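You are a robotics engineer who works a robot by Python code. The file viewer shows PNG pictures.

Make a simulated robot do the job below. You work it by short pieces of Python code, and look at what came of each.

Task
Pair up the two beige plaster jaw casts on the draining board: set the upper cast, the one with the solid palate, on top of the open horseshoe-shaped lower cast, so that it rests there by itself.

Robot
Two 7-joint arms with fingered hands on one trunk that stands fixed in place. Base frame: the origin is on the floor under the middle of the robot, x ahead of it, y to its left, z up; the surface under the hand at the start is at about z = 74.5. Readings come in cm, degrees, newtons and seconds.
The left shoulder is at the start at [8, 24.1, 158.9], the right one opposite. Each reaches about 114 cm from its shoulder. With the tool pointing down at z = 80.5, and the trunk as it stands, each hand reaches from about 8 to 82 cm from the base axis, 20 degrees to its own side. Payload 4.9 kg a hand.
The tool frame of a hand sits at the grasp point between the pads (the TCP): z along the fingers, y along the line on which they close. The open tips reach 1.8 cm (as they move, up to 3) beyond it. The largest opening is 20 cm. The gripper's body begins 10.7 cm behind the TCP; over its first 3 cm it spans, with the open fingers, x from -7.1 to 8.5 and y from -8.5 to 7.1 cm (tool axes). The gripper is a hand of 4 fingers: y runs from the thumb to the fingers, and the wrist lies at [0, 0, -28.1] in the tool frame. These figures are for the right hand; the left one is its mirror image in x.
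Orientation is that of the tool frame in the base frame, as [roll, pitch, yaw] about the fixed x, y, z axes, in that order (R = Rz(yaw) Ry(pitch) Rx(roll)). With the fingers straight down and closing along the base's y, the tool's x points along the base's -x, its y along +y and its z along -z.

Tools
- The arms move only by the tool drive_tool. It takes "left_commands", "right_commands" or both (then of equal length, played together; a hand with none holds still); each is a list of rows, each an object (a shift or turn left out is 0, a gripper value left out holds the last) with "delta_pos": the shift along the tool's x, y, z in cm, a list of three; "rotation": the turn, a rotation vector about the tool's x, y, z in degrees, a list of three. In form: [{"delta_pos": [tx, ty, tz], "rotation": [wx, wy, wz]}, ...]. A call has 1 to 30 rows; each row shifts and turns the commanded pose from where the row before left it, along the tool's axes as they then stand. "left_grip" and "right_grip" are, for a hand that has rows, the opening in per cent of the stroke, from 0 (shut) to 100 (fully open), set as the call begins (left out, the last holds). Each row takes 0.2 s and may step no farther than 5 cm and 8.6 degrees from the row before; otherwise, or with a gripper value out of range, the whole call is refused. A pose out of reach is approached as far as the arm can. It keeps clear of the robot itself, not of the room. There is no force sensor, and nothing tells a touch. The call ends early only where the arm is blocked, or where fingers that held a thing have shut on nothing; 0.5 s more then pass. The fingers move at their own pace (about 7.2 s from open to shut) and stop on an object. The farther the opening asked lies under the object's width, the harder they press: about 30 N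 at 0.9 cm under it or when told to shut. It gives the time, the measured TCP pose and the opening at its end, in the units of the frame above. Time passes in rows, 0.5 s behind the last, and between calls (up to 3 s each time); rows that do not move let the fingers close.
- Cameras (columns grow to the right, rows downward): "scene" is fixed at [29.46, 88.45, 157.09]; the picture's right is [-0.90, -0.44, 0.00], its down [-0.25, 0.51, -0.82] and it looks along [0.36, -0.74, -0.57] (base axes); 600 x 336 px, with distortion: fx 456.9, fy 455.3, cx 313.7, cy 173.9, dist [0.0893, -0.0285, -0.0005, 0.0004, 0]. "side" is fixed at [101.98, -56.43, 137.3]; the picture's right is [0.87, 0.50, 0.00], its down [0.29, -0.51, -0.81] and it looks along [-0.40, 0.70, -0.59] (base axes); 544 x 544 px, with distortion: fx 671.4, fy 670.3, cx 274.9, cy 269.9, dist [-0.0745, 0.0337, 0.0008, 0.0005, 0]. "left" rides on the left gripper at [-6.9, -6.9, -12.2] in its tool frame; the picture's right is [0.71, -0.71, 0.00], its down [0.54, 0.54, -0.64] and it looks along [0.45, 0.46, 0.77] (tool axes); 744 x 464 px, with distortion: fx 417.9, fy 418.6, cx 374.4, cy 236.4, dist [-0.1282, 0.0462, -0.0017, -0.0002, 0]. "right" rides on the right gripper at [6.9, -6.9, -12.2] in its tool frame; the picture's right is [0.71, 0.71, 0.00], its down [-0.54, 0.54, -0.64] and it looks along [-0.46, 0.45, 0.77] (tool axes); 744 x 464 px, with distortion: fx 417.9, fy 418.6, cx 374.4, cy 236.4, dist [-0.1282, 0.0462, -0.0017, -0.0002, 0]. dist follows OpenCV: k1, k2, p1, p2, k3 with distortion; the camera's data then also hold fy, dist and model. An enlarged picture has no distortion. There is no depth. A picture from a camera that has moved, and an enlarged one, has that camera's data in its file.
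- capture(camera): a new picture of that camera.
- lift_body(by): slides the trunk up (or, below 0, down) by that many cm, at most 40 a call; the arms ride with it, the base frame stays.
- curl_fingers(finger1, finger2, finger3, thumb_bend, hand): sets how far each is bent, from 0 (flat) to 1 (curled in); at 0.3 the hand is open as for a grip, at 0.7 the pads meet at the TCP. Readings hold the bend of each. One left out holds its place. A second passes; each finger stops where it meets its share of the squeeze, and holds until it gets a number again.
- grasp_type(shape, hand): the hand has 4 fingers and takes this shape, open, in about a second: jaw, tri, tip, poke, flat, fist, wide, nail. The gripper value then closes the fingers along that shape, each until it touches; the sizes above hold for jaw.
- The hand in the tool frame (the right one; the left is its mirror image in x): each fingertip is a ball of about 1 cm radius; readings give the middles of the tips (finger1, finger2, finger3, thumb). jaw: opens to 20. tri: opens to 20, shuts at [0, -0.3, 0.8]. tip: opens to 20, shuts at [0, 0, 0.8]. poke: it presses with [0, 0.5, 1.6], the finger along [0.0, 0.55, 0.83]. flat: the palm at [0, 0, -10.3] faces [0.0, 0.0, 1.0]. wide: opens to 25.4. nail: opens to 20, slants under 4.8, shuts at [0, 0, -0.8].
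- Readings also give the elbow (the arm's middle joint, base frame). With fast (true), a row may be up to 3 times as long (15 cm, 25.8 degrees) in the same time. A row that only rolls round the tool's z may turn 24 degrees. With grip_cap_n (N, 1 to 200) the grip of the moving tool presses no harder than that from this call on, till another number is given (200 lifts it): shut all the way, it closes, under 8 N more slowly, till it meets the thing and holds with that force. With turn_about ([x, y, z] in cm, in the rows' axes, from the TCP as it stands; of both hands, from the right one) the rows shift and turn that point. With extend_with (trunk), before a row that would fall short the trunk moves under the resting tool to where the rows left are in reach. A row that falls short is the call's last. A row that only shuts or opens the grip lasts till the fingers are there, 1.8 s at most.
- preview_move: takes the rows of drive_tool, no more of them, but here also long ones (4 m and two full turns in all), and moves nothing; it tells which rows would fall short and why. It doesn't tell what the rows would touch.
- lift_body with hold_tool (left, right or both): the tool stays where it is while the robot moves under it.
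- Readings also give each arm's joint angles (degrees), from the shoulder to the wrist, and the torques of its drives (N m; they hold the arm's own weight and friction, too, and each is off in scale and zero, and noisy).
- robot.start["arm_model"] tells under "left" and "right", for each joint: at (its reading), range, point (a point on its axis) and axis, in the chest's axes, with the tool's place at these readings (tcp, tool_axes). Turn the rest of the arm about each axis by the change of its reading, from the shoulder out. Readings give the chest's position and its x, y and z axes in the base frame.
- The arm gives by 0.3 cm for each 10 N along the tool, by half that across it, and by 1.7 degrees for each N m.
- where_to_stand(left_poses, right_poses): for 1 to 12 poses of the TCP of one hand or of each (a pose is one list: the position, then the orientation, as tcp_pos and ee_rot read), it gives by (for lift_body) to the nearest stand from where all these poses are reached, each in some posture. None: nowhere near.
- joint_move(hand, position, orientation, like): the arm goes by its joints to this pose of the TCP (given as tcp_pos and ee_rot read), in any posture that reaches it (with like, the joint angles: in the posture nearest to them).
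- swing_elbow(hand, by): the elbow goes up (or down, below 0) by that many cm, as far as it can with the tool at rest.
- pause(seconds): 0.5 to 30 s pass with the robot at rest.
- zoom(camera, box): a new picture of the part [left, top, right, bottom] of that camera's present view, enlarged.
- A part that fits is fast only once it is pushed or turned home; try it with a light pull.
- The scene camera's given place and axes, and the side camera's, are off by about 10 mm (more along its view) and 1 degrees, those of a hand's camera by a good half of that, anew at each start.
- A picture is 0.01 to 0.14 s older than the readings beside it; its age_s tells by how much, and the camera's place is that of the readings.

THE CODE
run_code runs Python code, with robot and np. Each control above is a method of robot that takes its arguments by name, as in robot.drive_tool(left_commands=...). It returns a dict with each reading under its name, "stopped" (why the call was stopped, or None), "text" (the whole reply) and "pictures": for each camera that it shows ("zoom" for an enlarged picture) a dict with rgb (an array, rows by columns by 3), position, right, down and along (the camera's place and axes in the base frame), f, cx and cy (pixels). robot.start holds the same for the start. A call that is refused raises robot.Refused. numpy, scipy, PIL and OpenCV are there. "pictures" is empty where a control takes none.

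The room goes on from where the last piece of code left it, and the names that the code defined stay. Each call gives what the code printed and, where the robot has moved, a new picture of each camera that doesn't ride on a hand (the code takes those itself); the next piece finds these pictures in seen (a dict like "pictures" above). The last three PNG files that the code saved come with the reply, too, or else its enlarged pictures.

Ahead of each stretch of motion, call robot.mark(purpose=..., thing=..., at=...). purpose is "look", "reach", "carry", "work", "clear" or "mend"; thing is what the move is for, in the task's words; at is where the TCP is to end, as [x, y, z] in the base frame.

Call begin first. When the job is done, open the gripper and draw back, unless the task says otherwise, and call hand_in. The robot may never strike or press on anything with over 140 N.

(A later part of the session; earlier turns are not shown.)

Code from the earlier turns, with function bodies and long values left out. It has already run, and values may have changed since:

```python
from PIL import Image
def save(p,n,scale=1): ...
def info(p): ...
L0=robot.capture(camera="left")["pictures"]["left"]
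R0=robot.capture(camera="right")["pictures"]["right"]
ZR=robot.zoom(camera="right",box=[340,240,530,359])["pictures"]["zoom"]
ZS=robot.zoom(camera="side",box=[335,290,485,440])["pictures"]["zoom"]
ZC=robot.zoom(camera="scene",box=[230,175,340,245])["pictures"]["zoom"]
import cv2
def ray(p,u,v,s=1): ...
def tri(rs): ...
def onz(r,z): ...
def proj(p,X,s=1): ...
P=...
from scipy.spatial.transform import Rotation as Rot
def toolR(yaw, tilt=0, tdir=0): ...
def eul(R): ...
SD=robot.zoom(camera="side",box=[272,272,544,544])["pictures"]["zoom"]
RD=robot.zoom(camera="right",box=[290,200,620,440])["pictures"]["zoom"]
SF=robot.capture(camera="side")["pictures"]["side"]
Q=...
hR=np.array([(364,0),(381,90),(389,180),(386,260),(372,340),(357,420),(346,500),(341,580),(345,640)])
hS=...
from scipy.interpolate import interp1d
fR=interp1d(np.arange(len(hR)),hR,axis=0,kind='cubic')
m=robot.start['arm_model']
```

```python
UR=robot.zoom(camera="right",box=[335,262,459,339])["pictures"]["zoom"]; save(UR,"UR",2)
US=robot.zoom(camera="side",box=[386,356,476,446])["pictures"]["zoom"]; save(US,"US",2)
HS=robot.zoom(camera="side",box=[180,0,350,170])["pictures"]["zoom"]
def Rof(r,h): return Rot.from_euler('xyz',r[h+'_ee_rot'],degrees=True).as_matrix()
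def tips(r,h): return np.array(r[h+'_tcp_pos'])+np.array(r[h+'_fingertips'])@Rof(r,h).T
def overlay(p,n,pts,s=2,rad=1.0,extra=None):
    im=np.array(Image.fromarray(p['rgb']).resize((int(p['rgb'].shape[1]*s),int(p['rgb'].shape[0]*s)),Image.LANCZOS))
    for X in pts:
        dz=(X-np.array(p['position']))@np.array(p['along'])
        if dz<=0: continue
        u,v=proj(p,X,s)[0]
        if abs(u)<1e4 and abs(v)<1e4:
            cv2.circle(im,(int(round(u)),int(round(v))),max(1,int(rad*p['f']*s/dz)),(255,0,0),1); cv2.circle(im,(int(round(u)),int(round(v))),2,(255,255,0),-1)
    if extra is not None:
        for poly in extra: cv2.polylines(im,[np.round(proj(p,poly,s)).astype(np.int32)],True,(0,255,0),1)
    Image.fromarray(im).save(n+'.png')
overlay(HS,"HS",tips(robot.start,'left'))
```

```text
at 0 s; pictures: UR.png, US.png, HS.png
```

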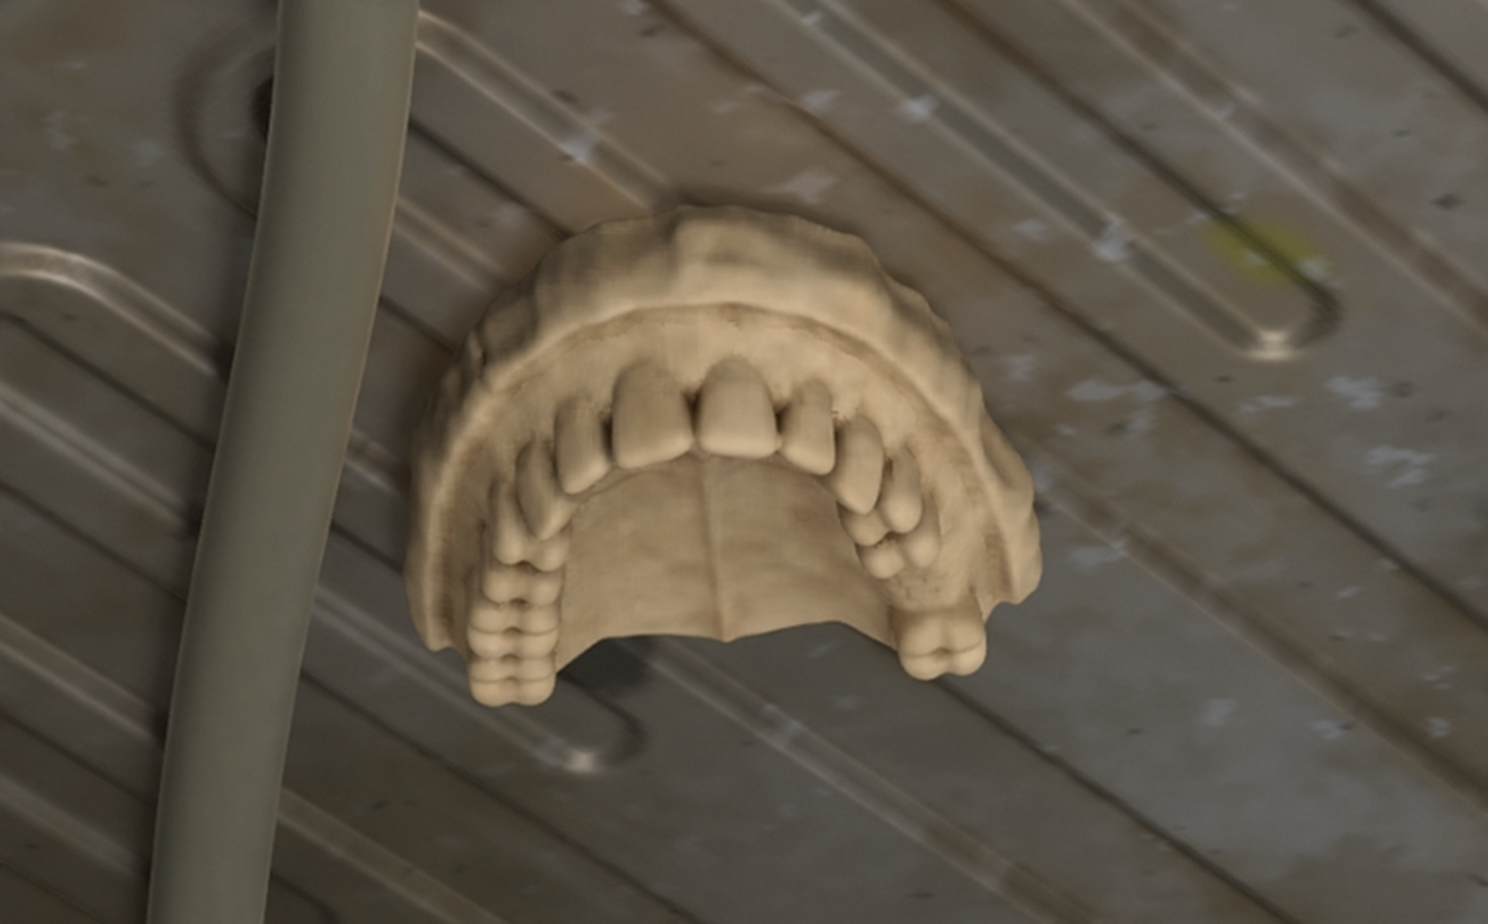

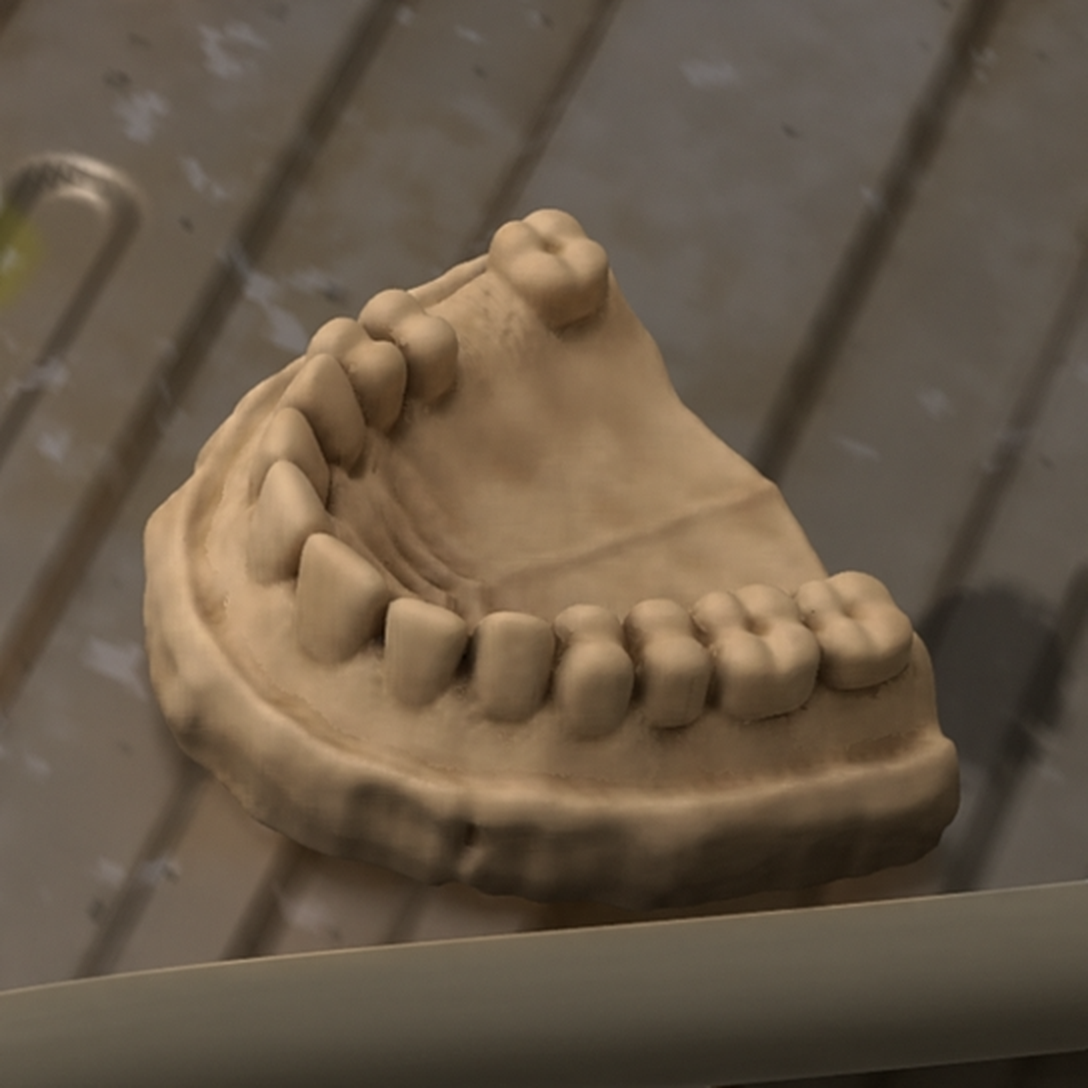

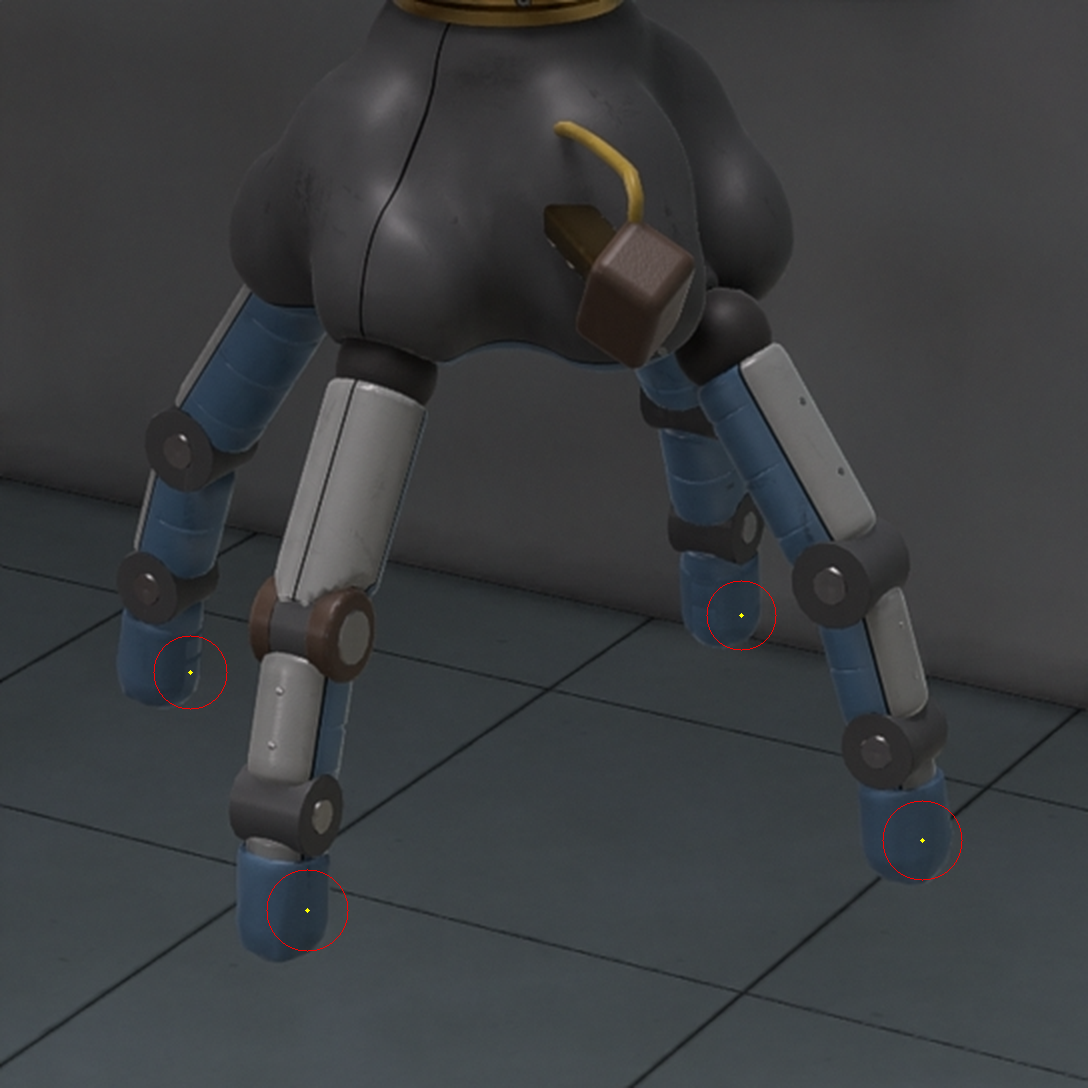

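```python
for k,(a,b) in {'lone':((943,652),(549,245)),'m2':((513,683),(851,603)),'m1':((514,631),(757,625)),'pal':((727,641),(776,485)),'cornR':((436,648),(943,738)),'pit':((476,362),(470,835)),'inc1':((684,450),(318,535))}.items(): print(k,*tri([ray(UR,*a,2),ray(US,*b,2)]))
print('bottom R',[onz(ray(UR,*a,2),74.0)[:2].round(1).tolist() for a in [(440,390),(480,320),(560,242),(620,220),(700,205),(790,215),(860,238),(930,310),(980,385)]])
print('bottom S',[onz(ray(US,*a,2),74.0)[:2].round(1).tolist() for a in [(190,755),(255,820),(340,860),(450,885),(560,900),(660,905),(800,888),(930,850)]])
print('rim R',[onz(ray(UR,*a,2),75.1)[:2].round(1).tolist() for a in [(430,640),(420,540),(440,440),(490,370),(560,310),(630,285),(710,275),(800,285),(880,330),(950,400),(1000,490),(1025,590)]])
print('rim S',[onz(ray(US,*a,2),75.1)[:2].round(1).tolist() for a in [(945,750),(850,790),(700,815),(560,815),(430,790),(300,745),(200,660),(165,540),(205,455),(270,380),(480,258)]])
overlay(L0,"L0o",tips(robot.start,'left'))
overlay(R0,"R0o",tips(robot.start,'right'))
overlay(SF,"SFo",np.vstack([tips(robot.start,'right'),tips(robot.start,'left')]))
```

```text
lone [89.08  6.12 76.61] [0.13, 0.13]
m2 [93.41  2.84 76.52] [0.11, 0.11]
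m1 [92.68  2.1  76.51] [0.13, 0.13]
pal [92.03  5.4  75.16] [0.12, 0.12]
cornR [94.62  2.65 75.37] [0.11, 0.11]
pit [90.79 -0.45 74.84] [0.14, 0.14]
inc1 [88.49  0.72 76.94] [0.18, 0.18]
bottom R [[92.2, 0.4], [90.9, -0.1], [89.2, -0.4], [88.5, -0.2], [87.6, 0.3], [86.9, 1.2], [86.6, 2.1], [86.8, 3.7], [87.3, 5.2]]
bottom S [[87.8, -0.3], [88.7, -0.8], [89.6, -0.9], [90.7, -0.6], [91.7, -0.2], [92.6, 0.2], [93.8, 1.1], [94.8, 2.3]]
rim R [[94.9, 2.9], [93.5, 1.4], [92.0, 0.2], [90.7, -0.3], [89.3, -0.4], [88.4, -0.1], [87.6, 0.4], [86.9, 1.3], [86.8, 2.6], [87.0, 4.2], [87.7, 5.9], [88.7, 7.6]]
rim S [[94.7, 2.6], [94.0, 1.6], [92.8, 0.5], [91.5, -0.2], [90.3, -0.5], [88.9, -0.6], [87.6, -0.0], [86.7, 1.3], [86.7, 2.7], [86.9, 4.1], [88.2, 6.9]]
at 0 s; pictures: L0o.png, R0o.png, SFo.png
```

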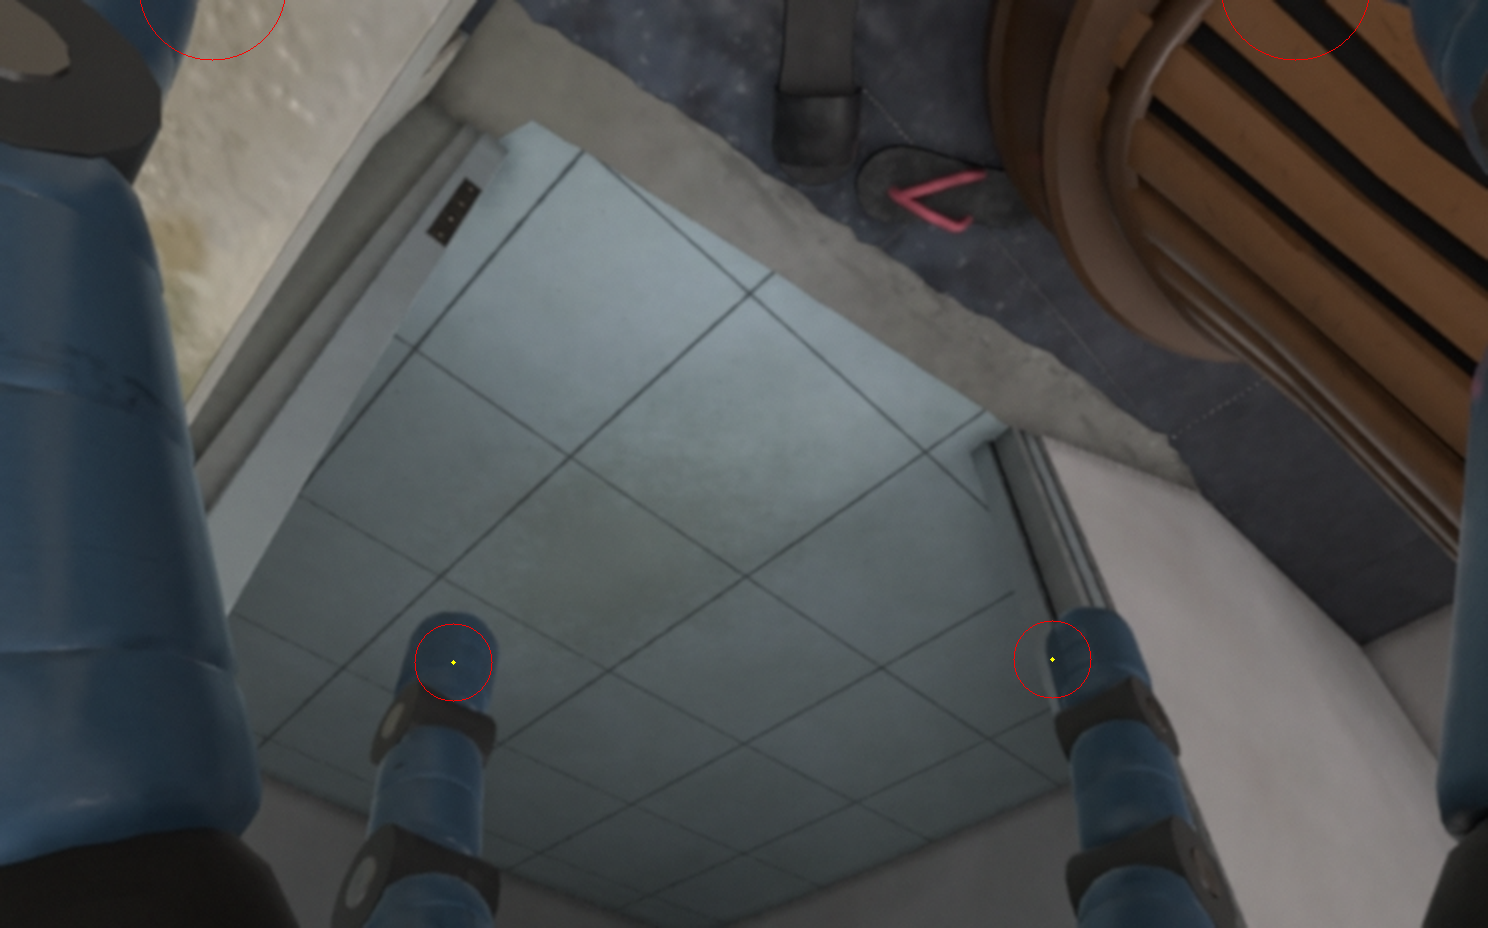

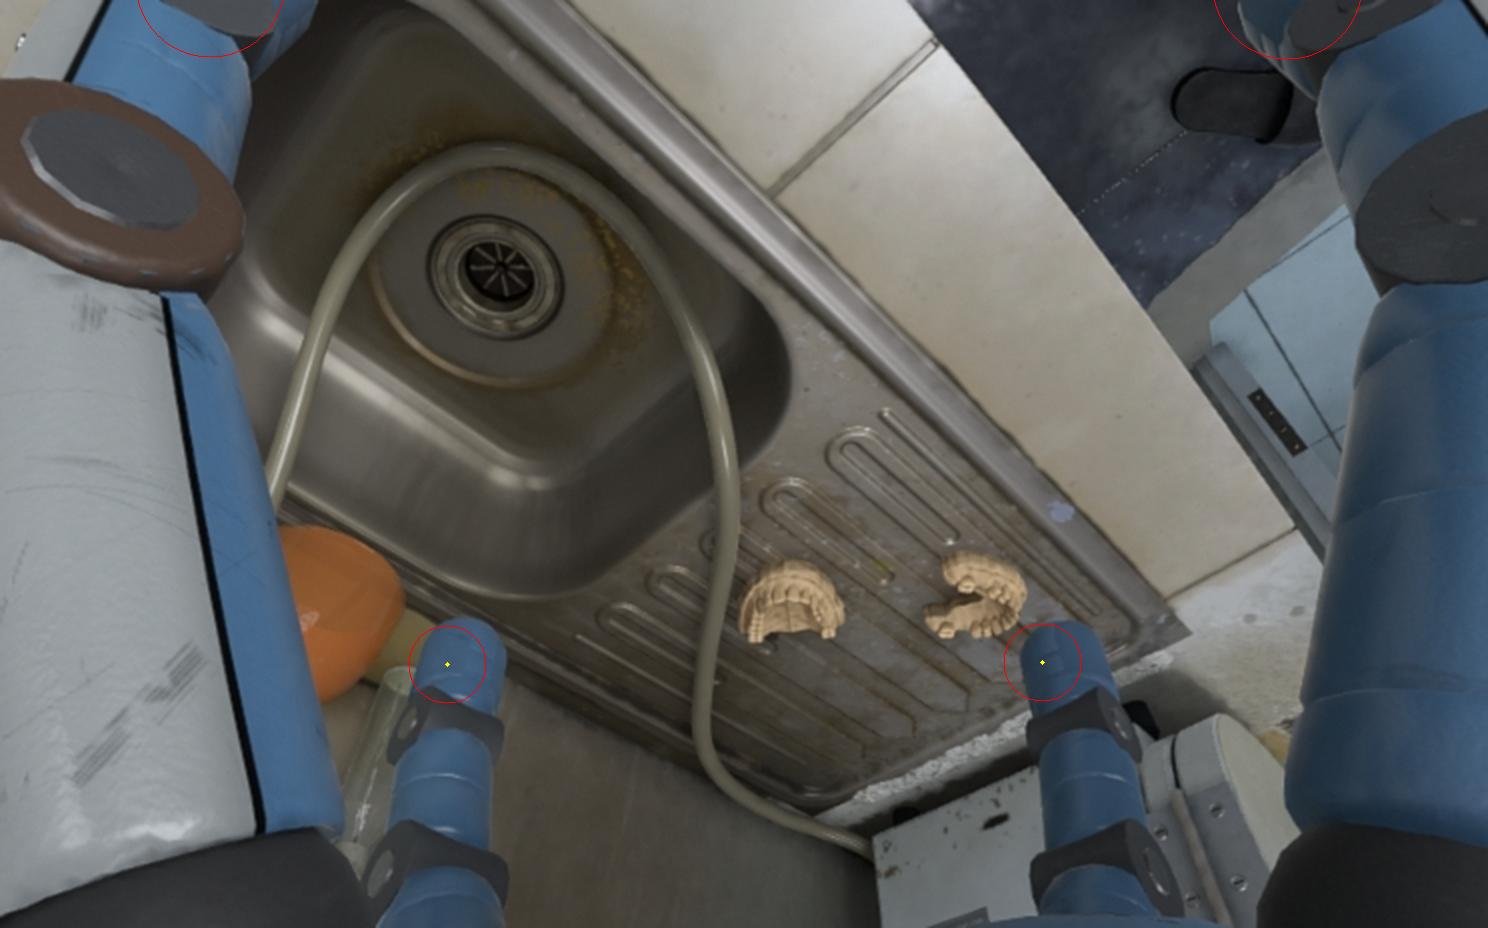

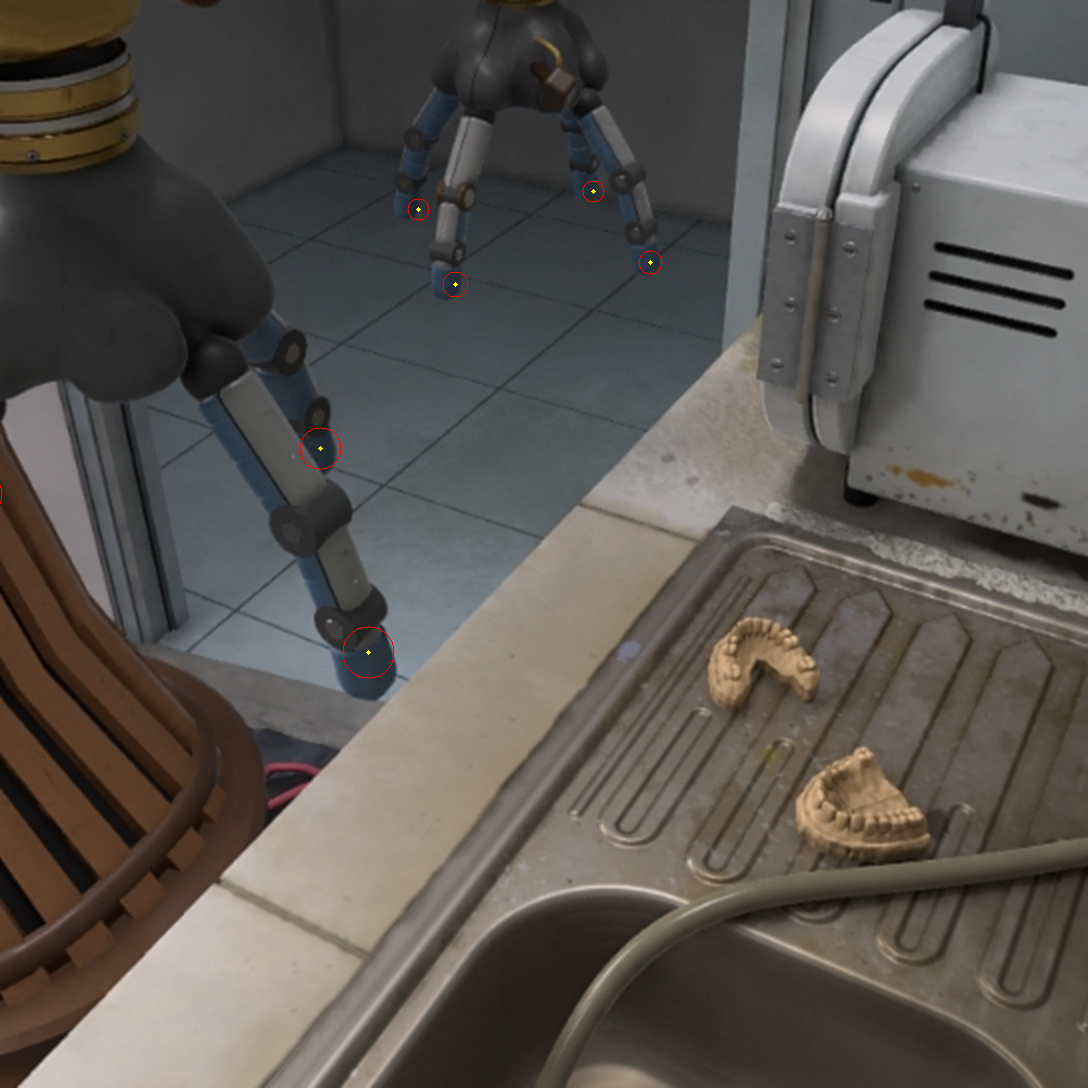

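```python
for a in [(2,425),(55,530),(100,612),(160,675),(215,730),(265,800)]:
    o,d=ray(SF,*a,2); t=-(o[:2]@d[:2])/(d[:2]@d[:2]); X=o+t*d; print(a,np.hypot(*X[:2]).round(1),X[2].round(1))
def fk(h,q):
    M=m[h]; R=np.eye(3); t=np.zeros(3); pts=[]
    for i in range(7):
        p=np.array(M['point'][i]); a=np.array(M['axis'][i]); a/=np.linalg.norm(a)
        pts.append(R@p+t)
        Ri=Rot.from_rotvec(a*np.radians(q[i]-M['at'][i])).as_matrix()
        t=t+R@(p-Ri@p); R=R@Ri
    return R@np.array(M['tcp'])+t,R@np.array(M['tool_axes']).T,np.array(pts)
for e in (2,5,10,15,20,25,30,35,40,50):
    q=list(m['left']['at']); q[3]=e; P_=fk('left',q)[2]; print(e,np.linalg.norm(P_[5]-P_[1]).round(2),end='; ')
from scipy.spatial.transform import Slerp
def rows_from(p0,R0_,poses):
    out=[];p=np.array(p0,float);R=R0_
    for pn,Rn in poses:
        out.append({"delta_pos":(R.T@(np.array(pn)-p)).tolist(),"rotation":Rot.from_matrix(R.T@Rn).as_rotvec(degrees=True).tolist()}); p=np.array(pn,float);R=Rn
    return out
def bez(P,t):
    P=[np.array(x,float) for x in P]
    while len(P)>1: P=[a*(1-t)+b*t for a,b in zip(P,P[1:])]
    return P[0]
def path(ctrl,Ra,Rb,n,ease=0.7):
    sl=Slerp([0,1],Rot.from_matrix([Ra,Rb])); out=[]
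    for i in range(1,n+1):
        u=i/n; t=min(1,(1-ease)*u+ease*(3*u*u-2*u**3)); out.append((bez(ctrl,t),sl(t).as_matrix()))
    return out
s=robot.start
pl=np.array(s['left_tcp_pos']);Rl=Rof(s,'left');pr=np.array(s['right_tcp_pos']);Rr=Rof(s,'right')
Rh=toolR(50,13,-15)
PL=path([pl,[53,8,96],[70,2,95],[84,3,90]],Rl,Rh,18)
PR=path([pr,[52,-32,102],[42,-50,100]],Rr,toolR(60),18)
print()
print(robot.preview_move(left_commands=rows_from(pl,Rl,PL),right_commands=rows_from(pr,Rr,PR))['text'])
print([np.linalg.norm(p[:2]-[71,27]).round(1) for p,_ in PL])
print(max(np.linalg.norm(r['delta_pos']) for r in rows_from(pl,Rl,PL)))
SC=robot.capture(camera="scene")["pictures"]["scene"]
circ=lambda c,r:np.array([[c[0]+r*np.cos(a),c[1]+r*np.sin(a),c[2]] for a in np.linspace(0,6.28,30)])
overlay(SC,"SCo",np.vstack([tips(s,'right'),tips(s,'left')]),s=2.5,extra=[circ([42,-50,z],12) for z in (0,48,74.5)])
```

```text
(2, 425) 11.2 74.4
(55, 530) 13.3 62.0
(100, 612) 15.5 51.2
(160, 675) 19.9 41.7
(215, 730) 24.4 32.8
(265, 800) 28.3 21.2
2 86.14; 5 86.29; 10 86.4; 15 86.35; 20 86.14; 25 85.76; 30 85.22; 35 84.52; 40 83.66; 50 81.46; 
every row is in reach
left fingertips at the last pose, as now bent (base frame): [[92.3, -4.0, 91.4], [91.0, 11.5, 90.3], [75.9, 10.0, 87.0], [77.1, -5.4, 88.1]]
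right fingertips at the last pose, as now bent (base frame): [[32.6, -44.6, 99.2], [47.5, -40.6, 99.2], [51.5, -55.4, 99.2], [36.6, -59.5, 99.2]]
[np.float64(21.8), np.float64(21.1), np.float64(20.3), np.float64(19.8), np.float64(19.4), np.float64(19.4), np.float64(19.6), np.float64(20.0), np.float64(20.6), np.float64(21.3), np.float64(22.1), np.float64(23.0), np.float64(23.9), np.float64(24.7), np.float64(25.6), np.float64(26.3), np.float64(26.9), np.float64(27.3)]
3.6530527912443227
at 0 s; pictures: scene, side, SCo.png
```

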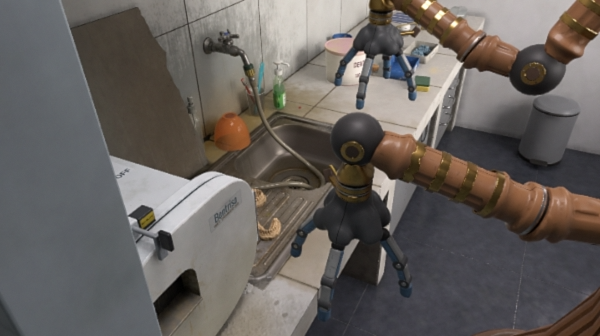

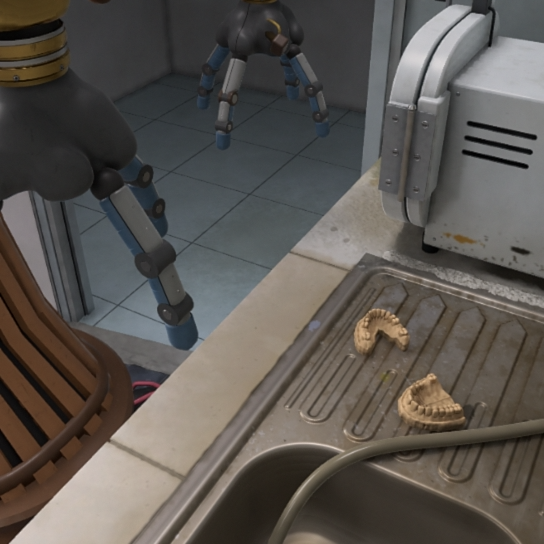

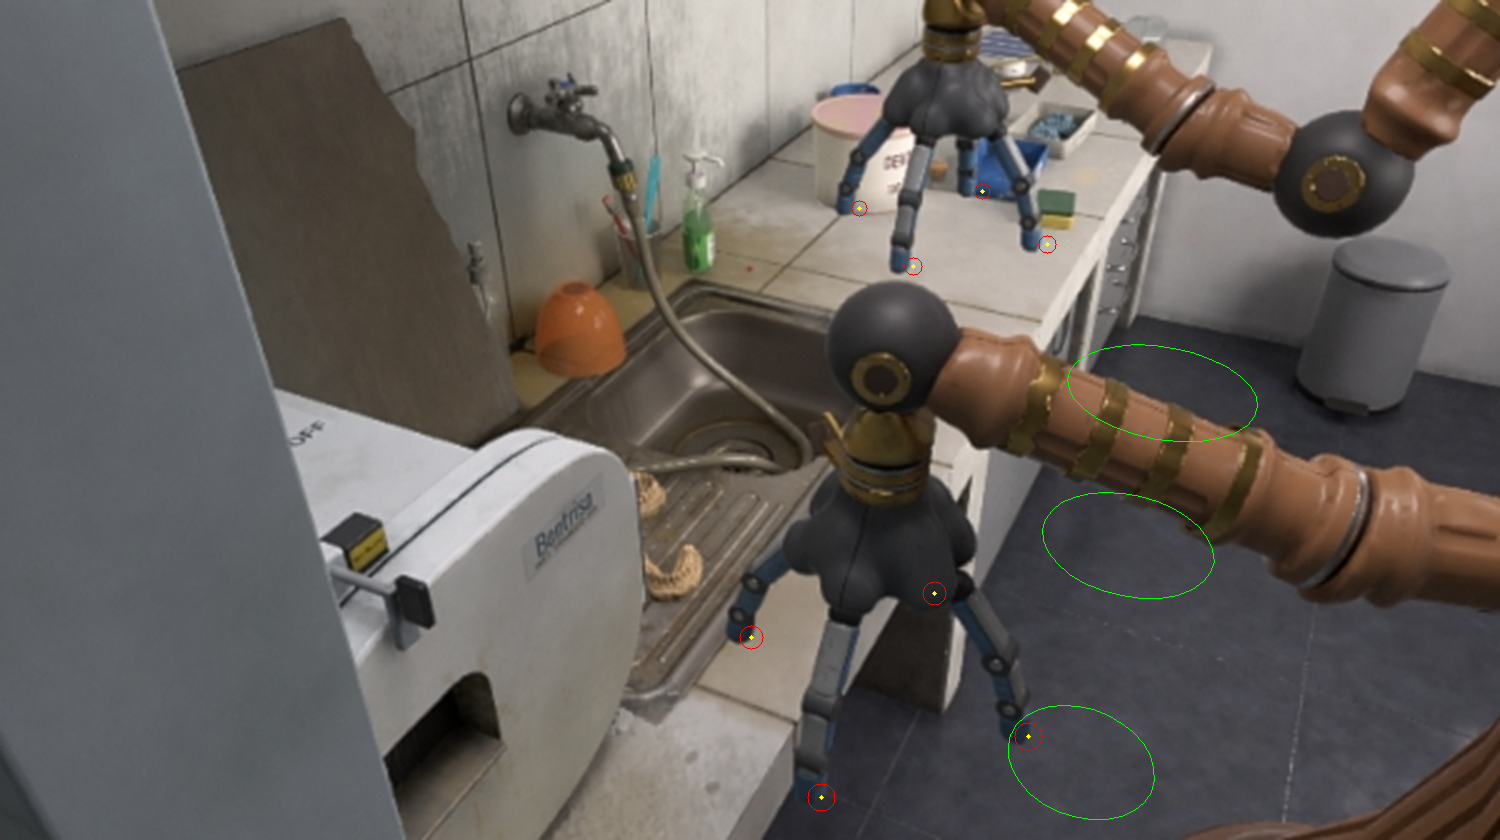

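```python
PR=path([pr,[52,-31,100],[42,-42,96]],Rr,toolR(65),18)
robot.mark(purpose="reach",thing="upper cast",at=[84,3,90])
r1=robot.drive_tool(left_commands=rows_from(pl,Rl,PL),right_commands=rows_from(pr,Rr,PR),left_grip=50)
print(r1['text'])
L1=robot.capture(camera="left")["pictures"]["left"]; overlay(L1,"L1",tips(r1,'left'))
S1=robot.zoom(camera="side",box=[290,170,544,450])["pictures"]["zoom"]; overlay(S1,"S1",tips(r1,'left'))
```

```text
t: 4.8
left_tcp_pos: [83.99, 3.06, 89.93]
left_ee_rot: [174.3, 11.6, 139.2]
left_opening: 10.05
left_shape: jaw
left_bend: [0.5, 0.5, 0.5, 0.5]
left_fingertips: [[-5.89, -0.02, 0.83], [0.01, 5.93, 0.76], [5.87, -0.09, 0.82], [0.05, -5.93, 0.77]]
left_joint angles: [-10.8, 40.2, -12.0, 42.5, 6.6, -69.0, 69.0]
left_joint torques: [-0.96, 40.47, 0.18, 9.2, 0.08, 0.72, -0.1]
left_elbow: [39.11, 17.38, 127.36]
right_tcp_pos: [41.94, -41.93, 96.12]
right_ee_rot: [180.0, -0.1, 155.0]
right_opening: 19.98
right_shape: jaw
right_bend: [0.3, 0.3, 0.3, 0.3]
right_fingertips: [[10.97, -0.01, 0.78], [-0.11, 10.91, 0.84], [-10.97, 0.0, 0.73], [0.07, -10.94, 0.79]]
right_joint angles: [-36.4, -15.5, 53.8, 118.3, 13.2, -108.4, -77.1]
right_joint torques: [2.37, 1.47, 3.8, 13.3, -0.25, 0.07, -0.33]
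right_elbow: [2.54, -32.37, 114.88]
left joints allow a turn about the tool's z of: [260.0, -110.0]
right joints allow a turn about the tool's z of: [260.0, -140.0]
trunk travel left (down, up): [-60.6, 23.4]
chest position: [0.62, -0.22, 158.87]
chest axes: [[1.0, 0.0, -0.0035], [0.0, 1.0, 0.0012], [0.0035, -0.0012, 1.0]]
at 5 s; pictures: scene, side, L1.png, S1.png
```

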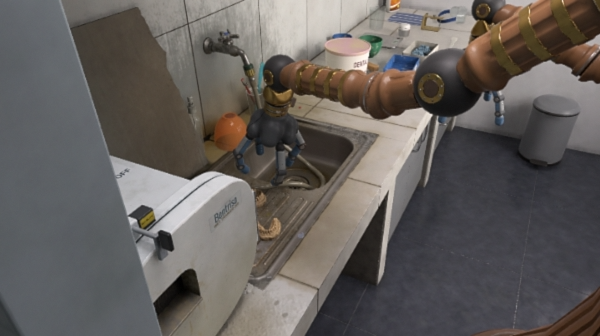

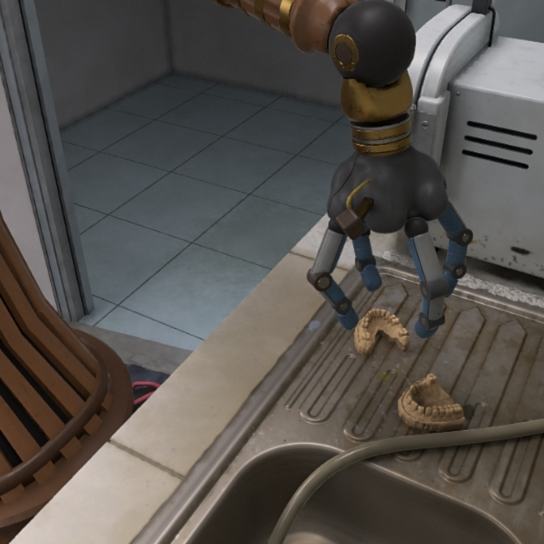

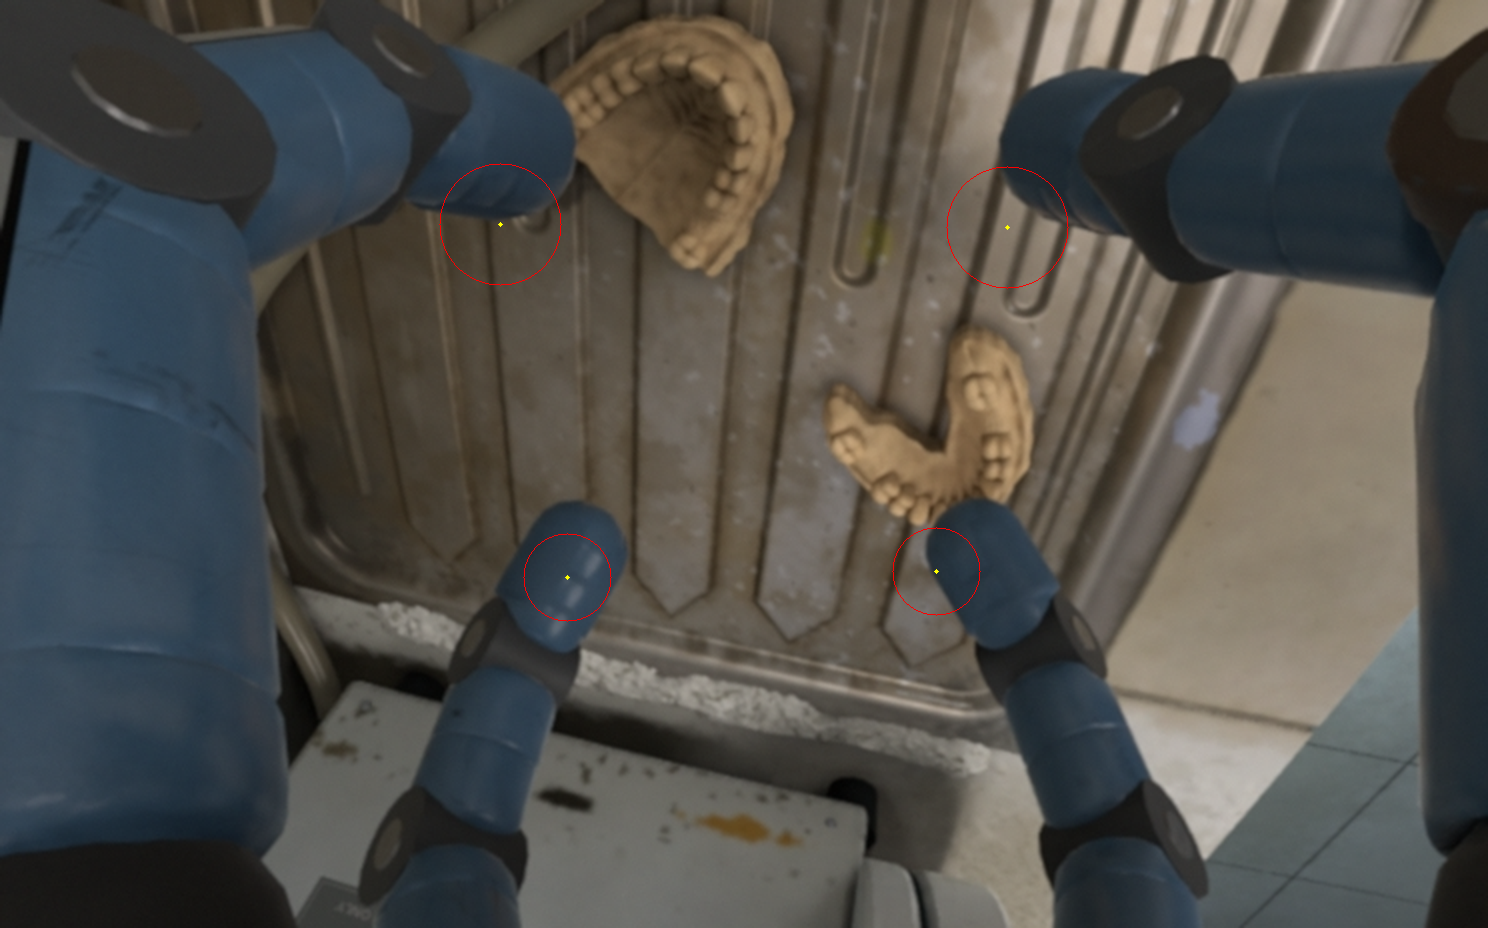

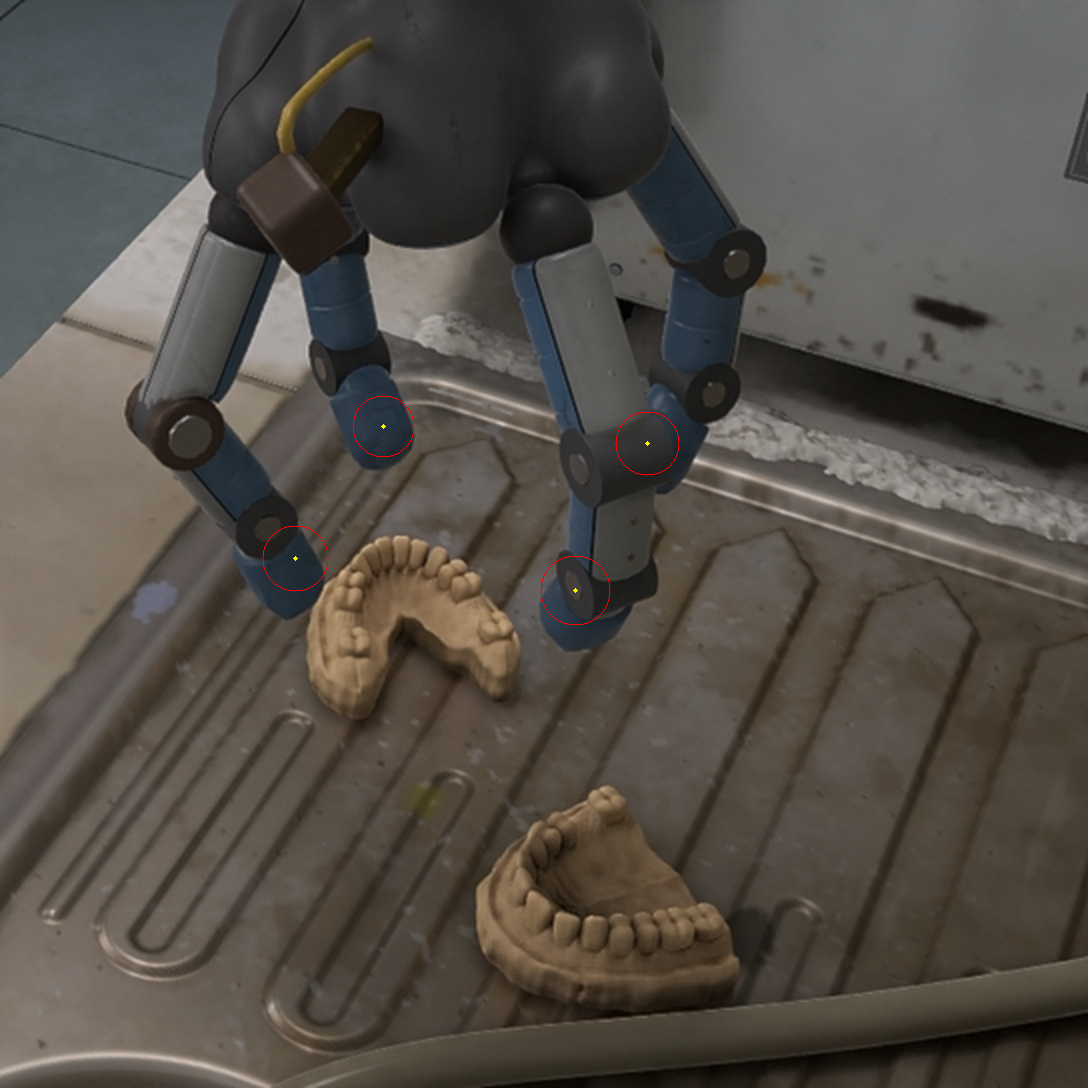

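```python
robot.mark(purpose="reach",thing="upper cast",at=[84,3,90])
r2=robot.lift_body(by=-40,hold_tool="left")
print(r2['text'])
def Z(cam,box): return robot.zoom(camera=cam,box=box)["pictures"]["zoom"]
L2=robot.capture(camera="left")["pictures"]["left"]
L2z=Z("left",[230,0,610,290]); save(L2z,"L2z",2)
S2=Z("side",[290,190,490,390]); save(S2,"S2",2)
C2=Z("scene",[205,105,345,195]); save(C2,"C2",2.5)
```

```text
t: 11.2
left_tcp_pos: [84.1, 3.03, 90.07]
left_ee_rot: [174.2, 11.5, 139.2]
left_opening: 10.05
left_shape: jaw
left_bend: [0.5, 0.5, 0.5, 0.5]
left_fingertips: [[-5.89, -0.02, 0.83], [0.01, 5.93, 0.76], [5.87, -0.09, 0.82], [0.05, -5.93, 0.77]]
left_joint angles: [-6.6, 52.8, -15.0, 77.7, 12.4, -115.7, 73.7]
left_joint torques: [-0.9, 43.07, 2.95, 7.86, 0.11, 0.62, -0.1]
left_elbow: [45.66, 18.9, 95.07]
right_tcp_pos: [42.05, -42.01, 56.19]
right_ee_rot: [179.9, -0.1, 155.1]
right_opening: 19.98
right_shape: jaw
right_bend: [0.3, 0.3, 0.3, 0.3]
right_fingertips: [[10.97, -0.01, 0.78], [-0.11, 10.91, 0.84], [-10.97, 0.0, 0.73], [0.07, -10.94, 0.79]]
right_joint angles: [-36.5, -15.3, 54.0, 118.2, 13.1, -108.5, -77.3]
right_joint torques: [2.85, 1.09, 3.26, 13.83, -0.18, 0.01, -0.29]
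right_elbow: [2.57, -32.23, 75.04]
trunk travel left (down, up): [-20.6, 63.4]
chest position: [0.48, -0.17, 118.99]
chest axes: [[1.0, 0.0, -0.0039], [0.0, 1.0, 0.0011], [0.0039, -0.0011, 1.0]]
at 11 s; pictures: scene, side, L2z.png, S2.png, C2.png
```

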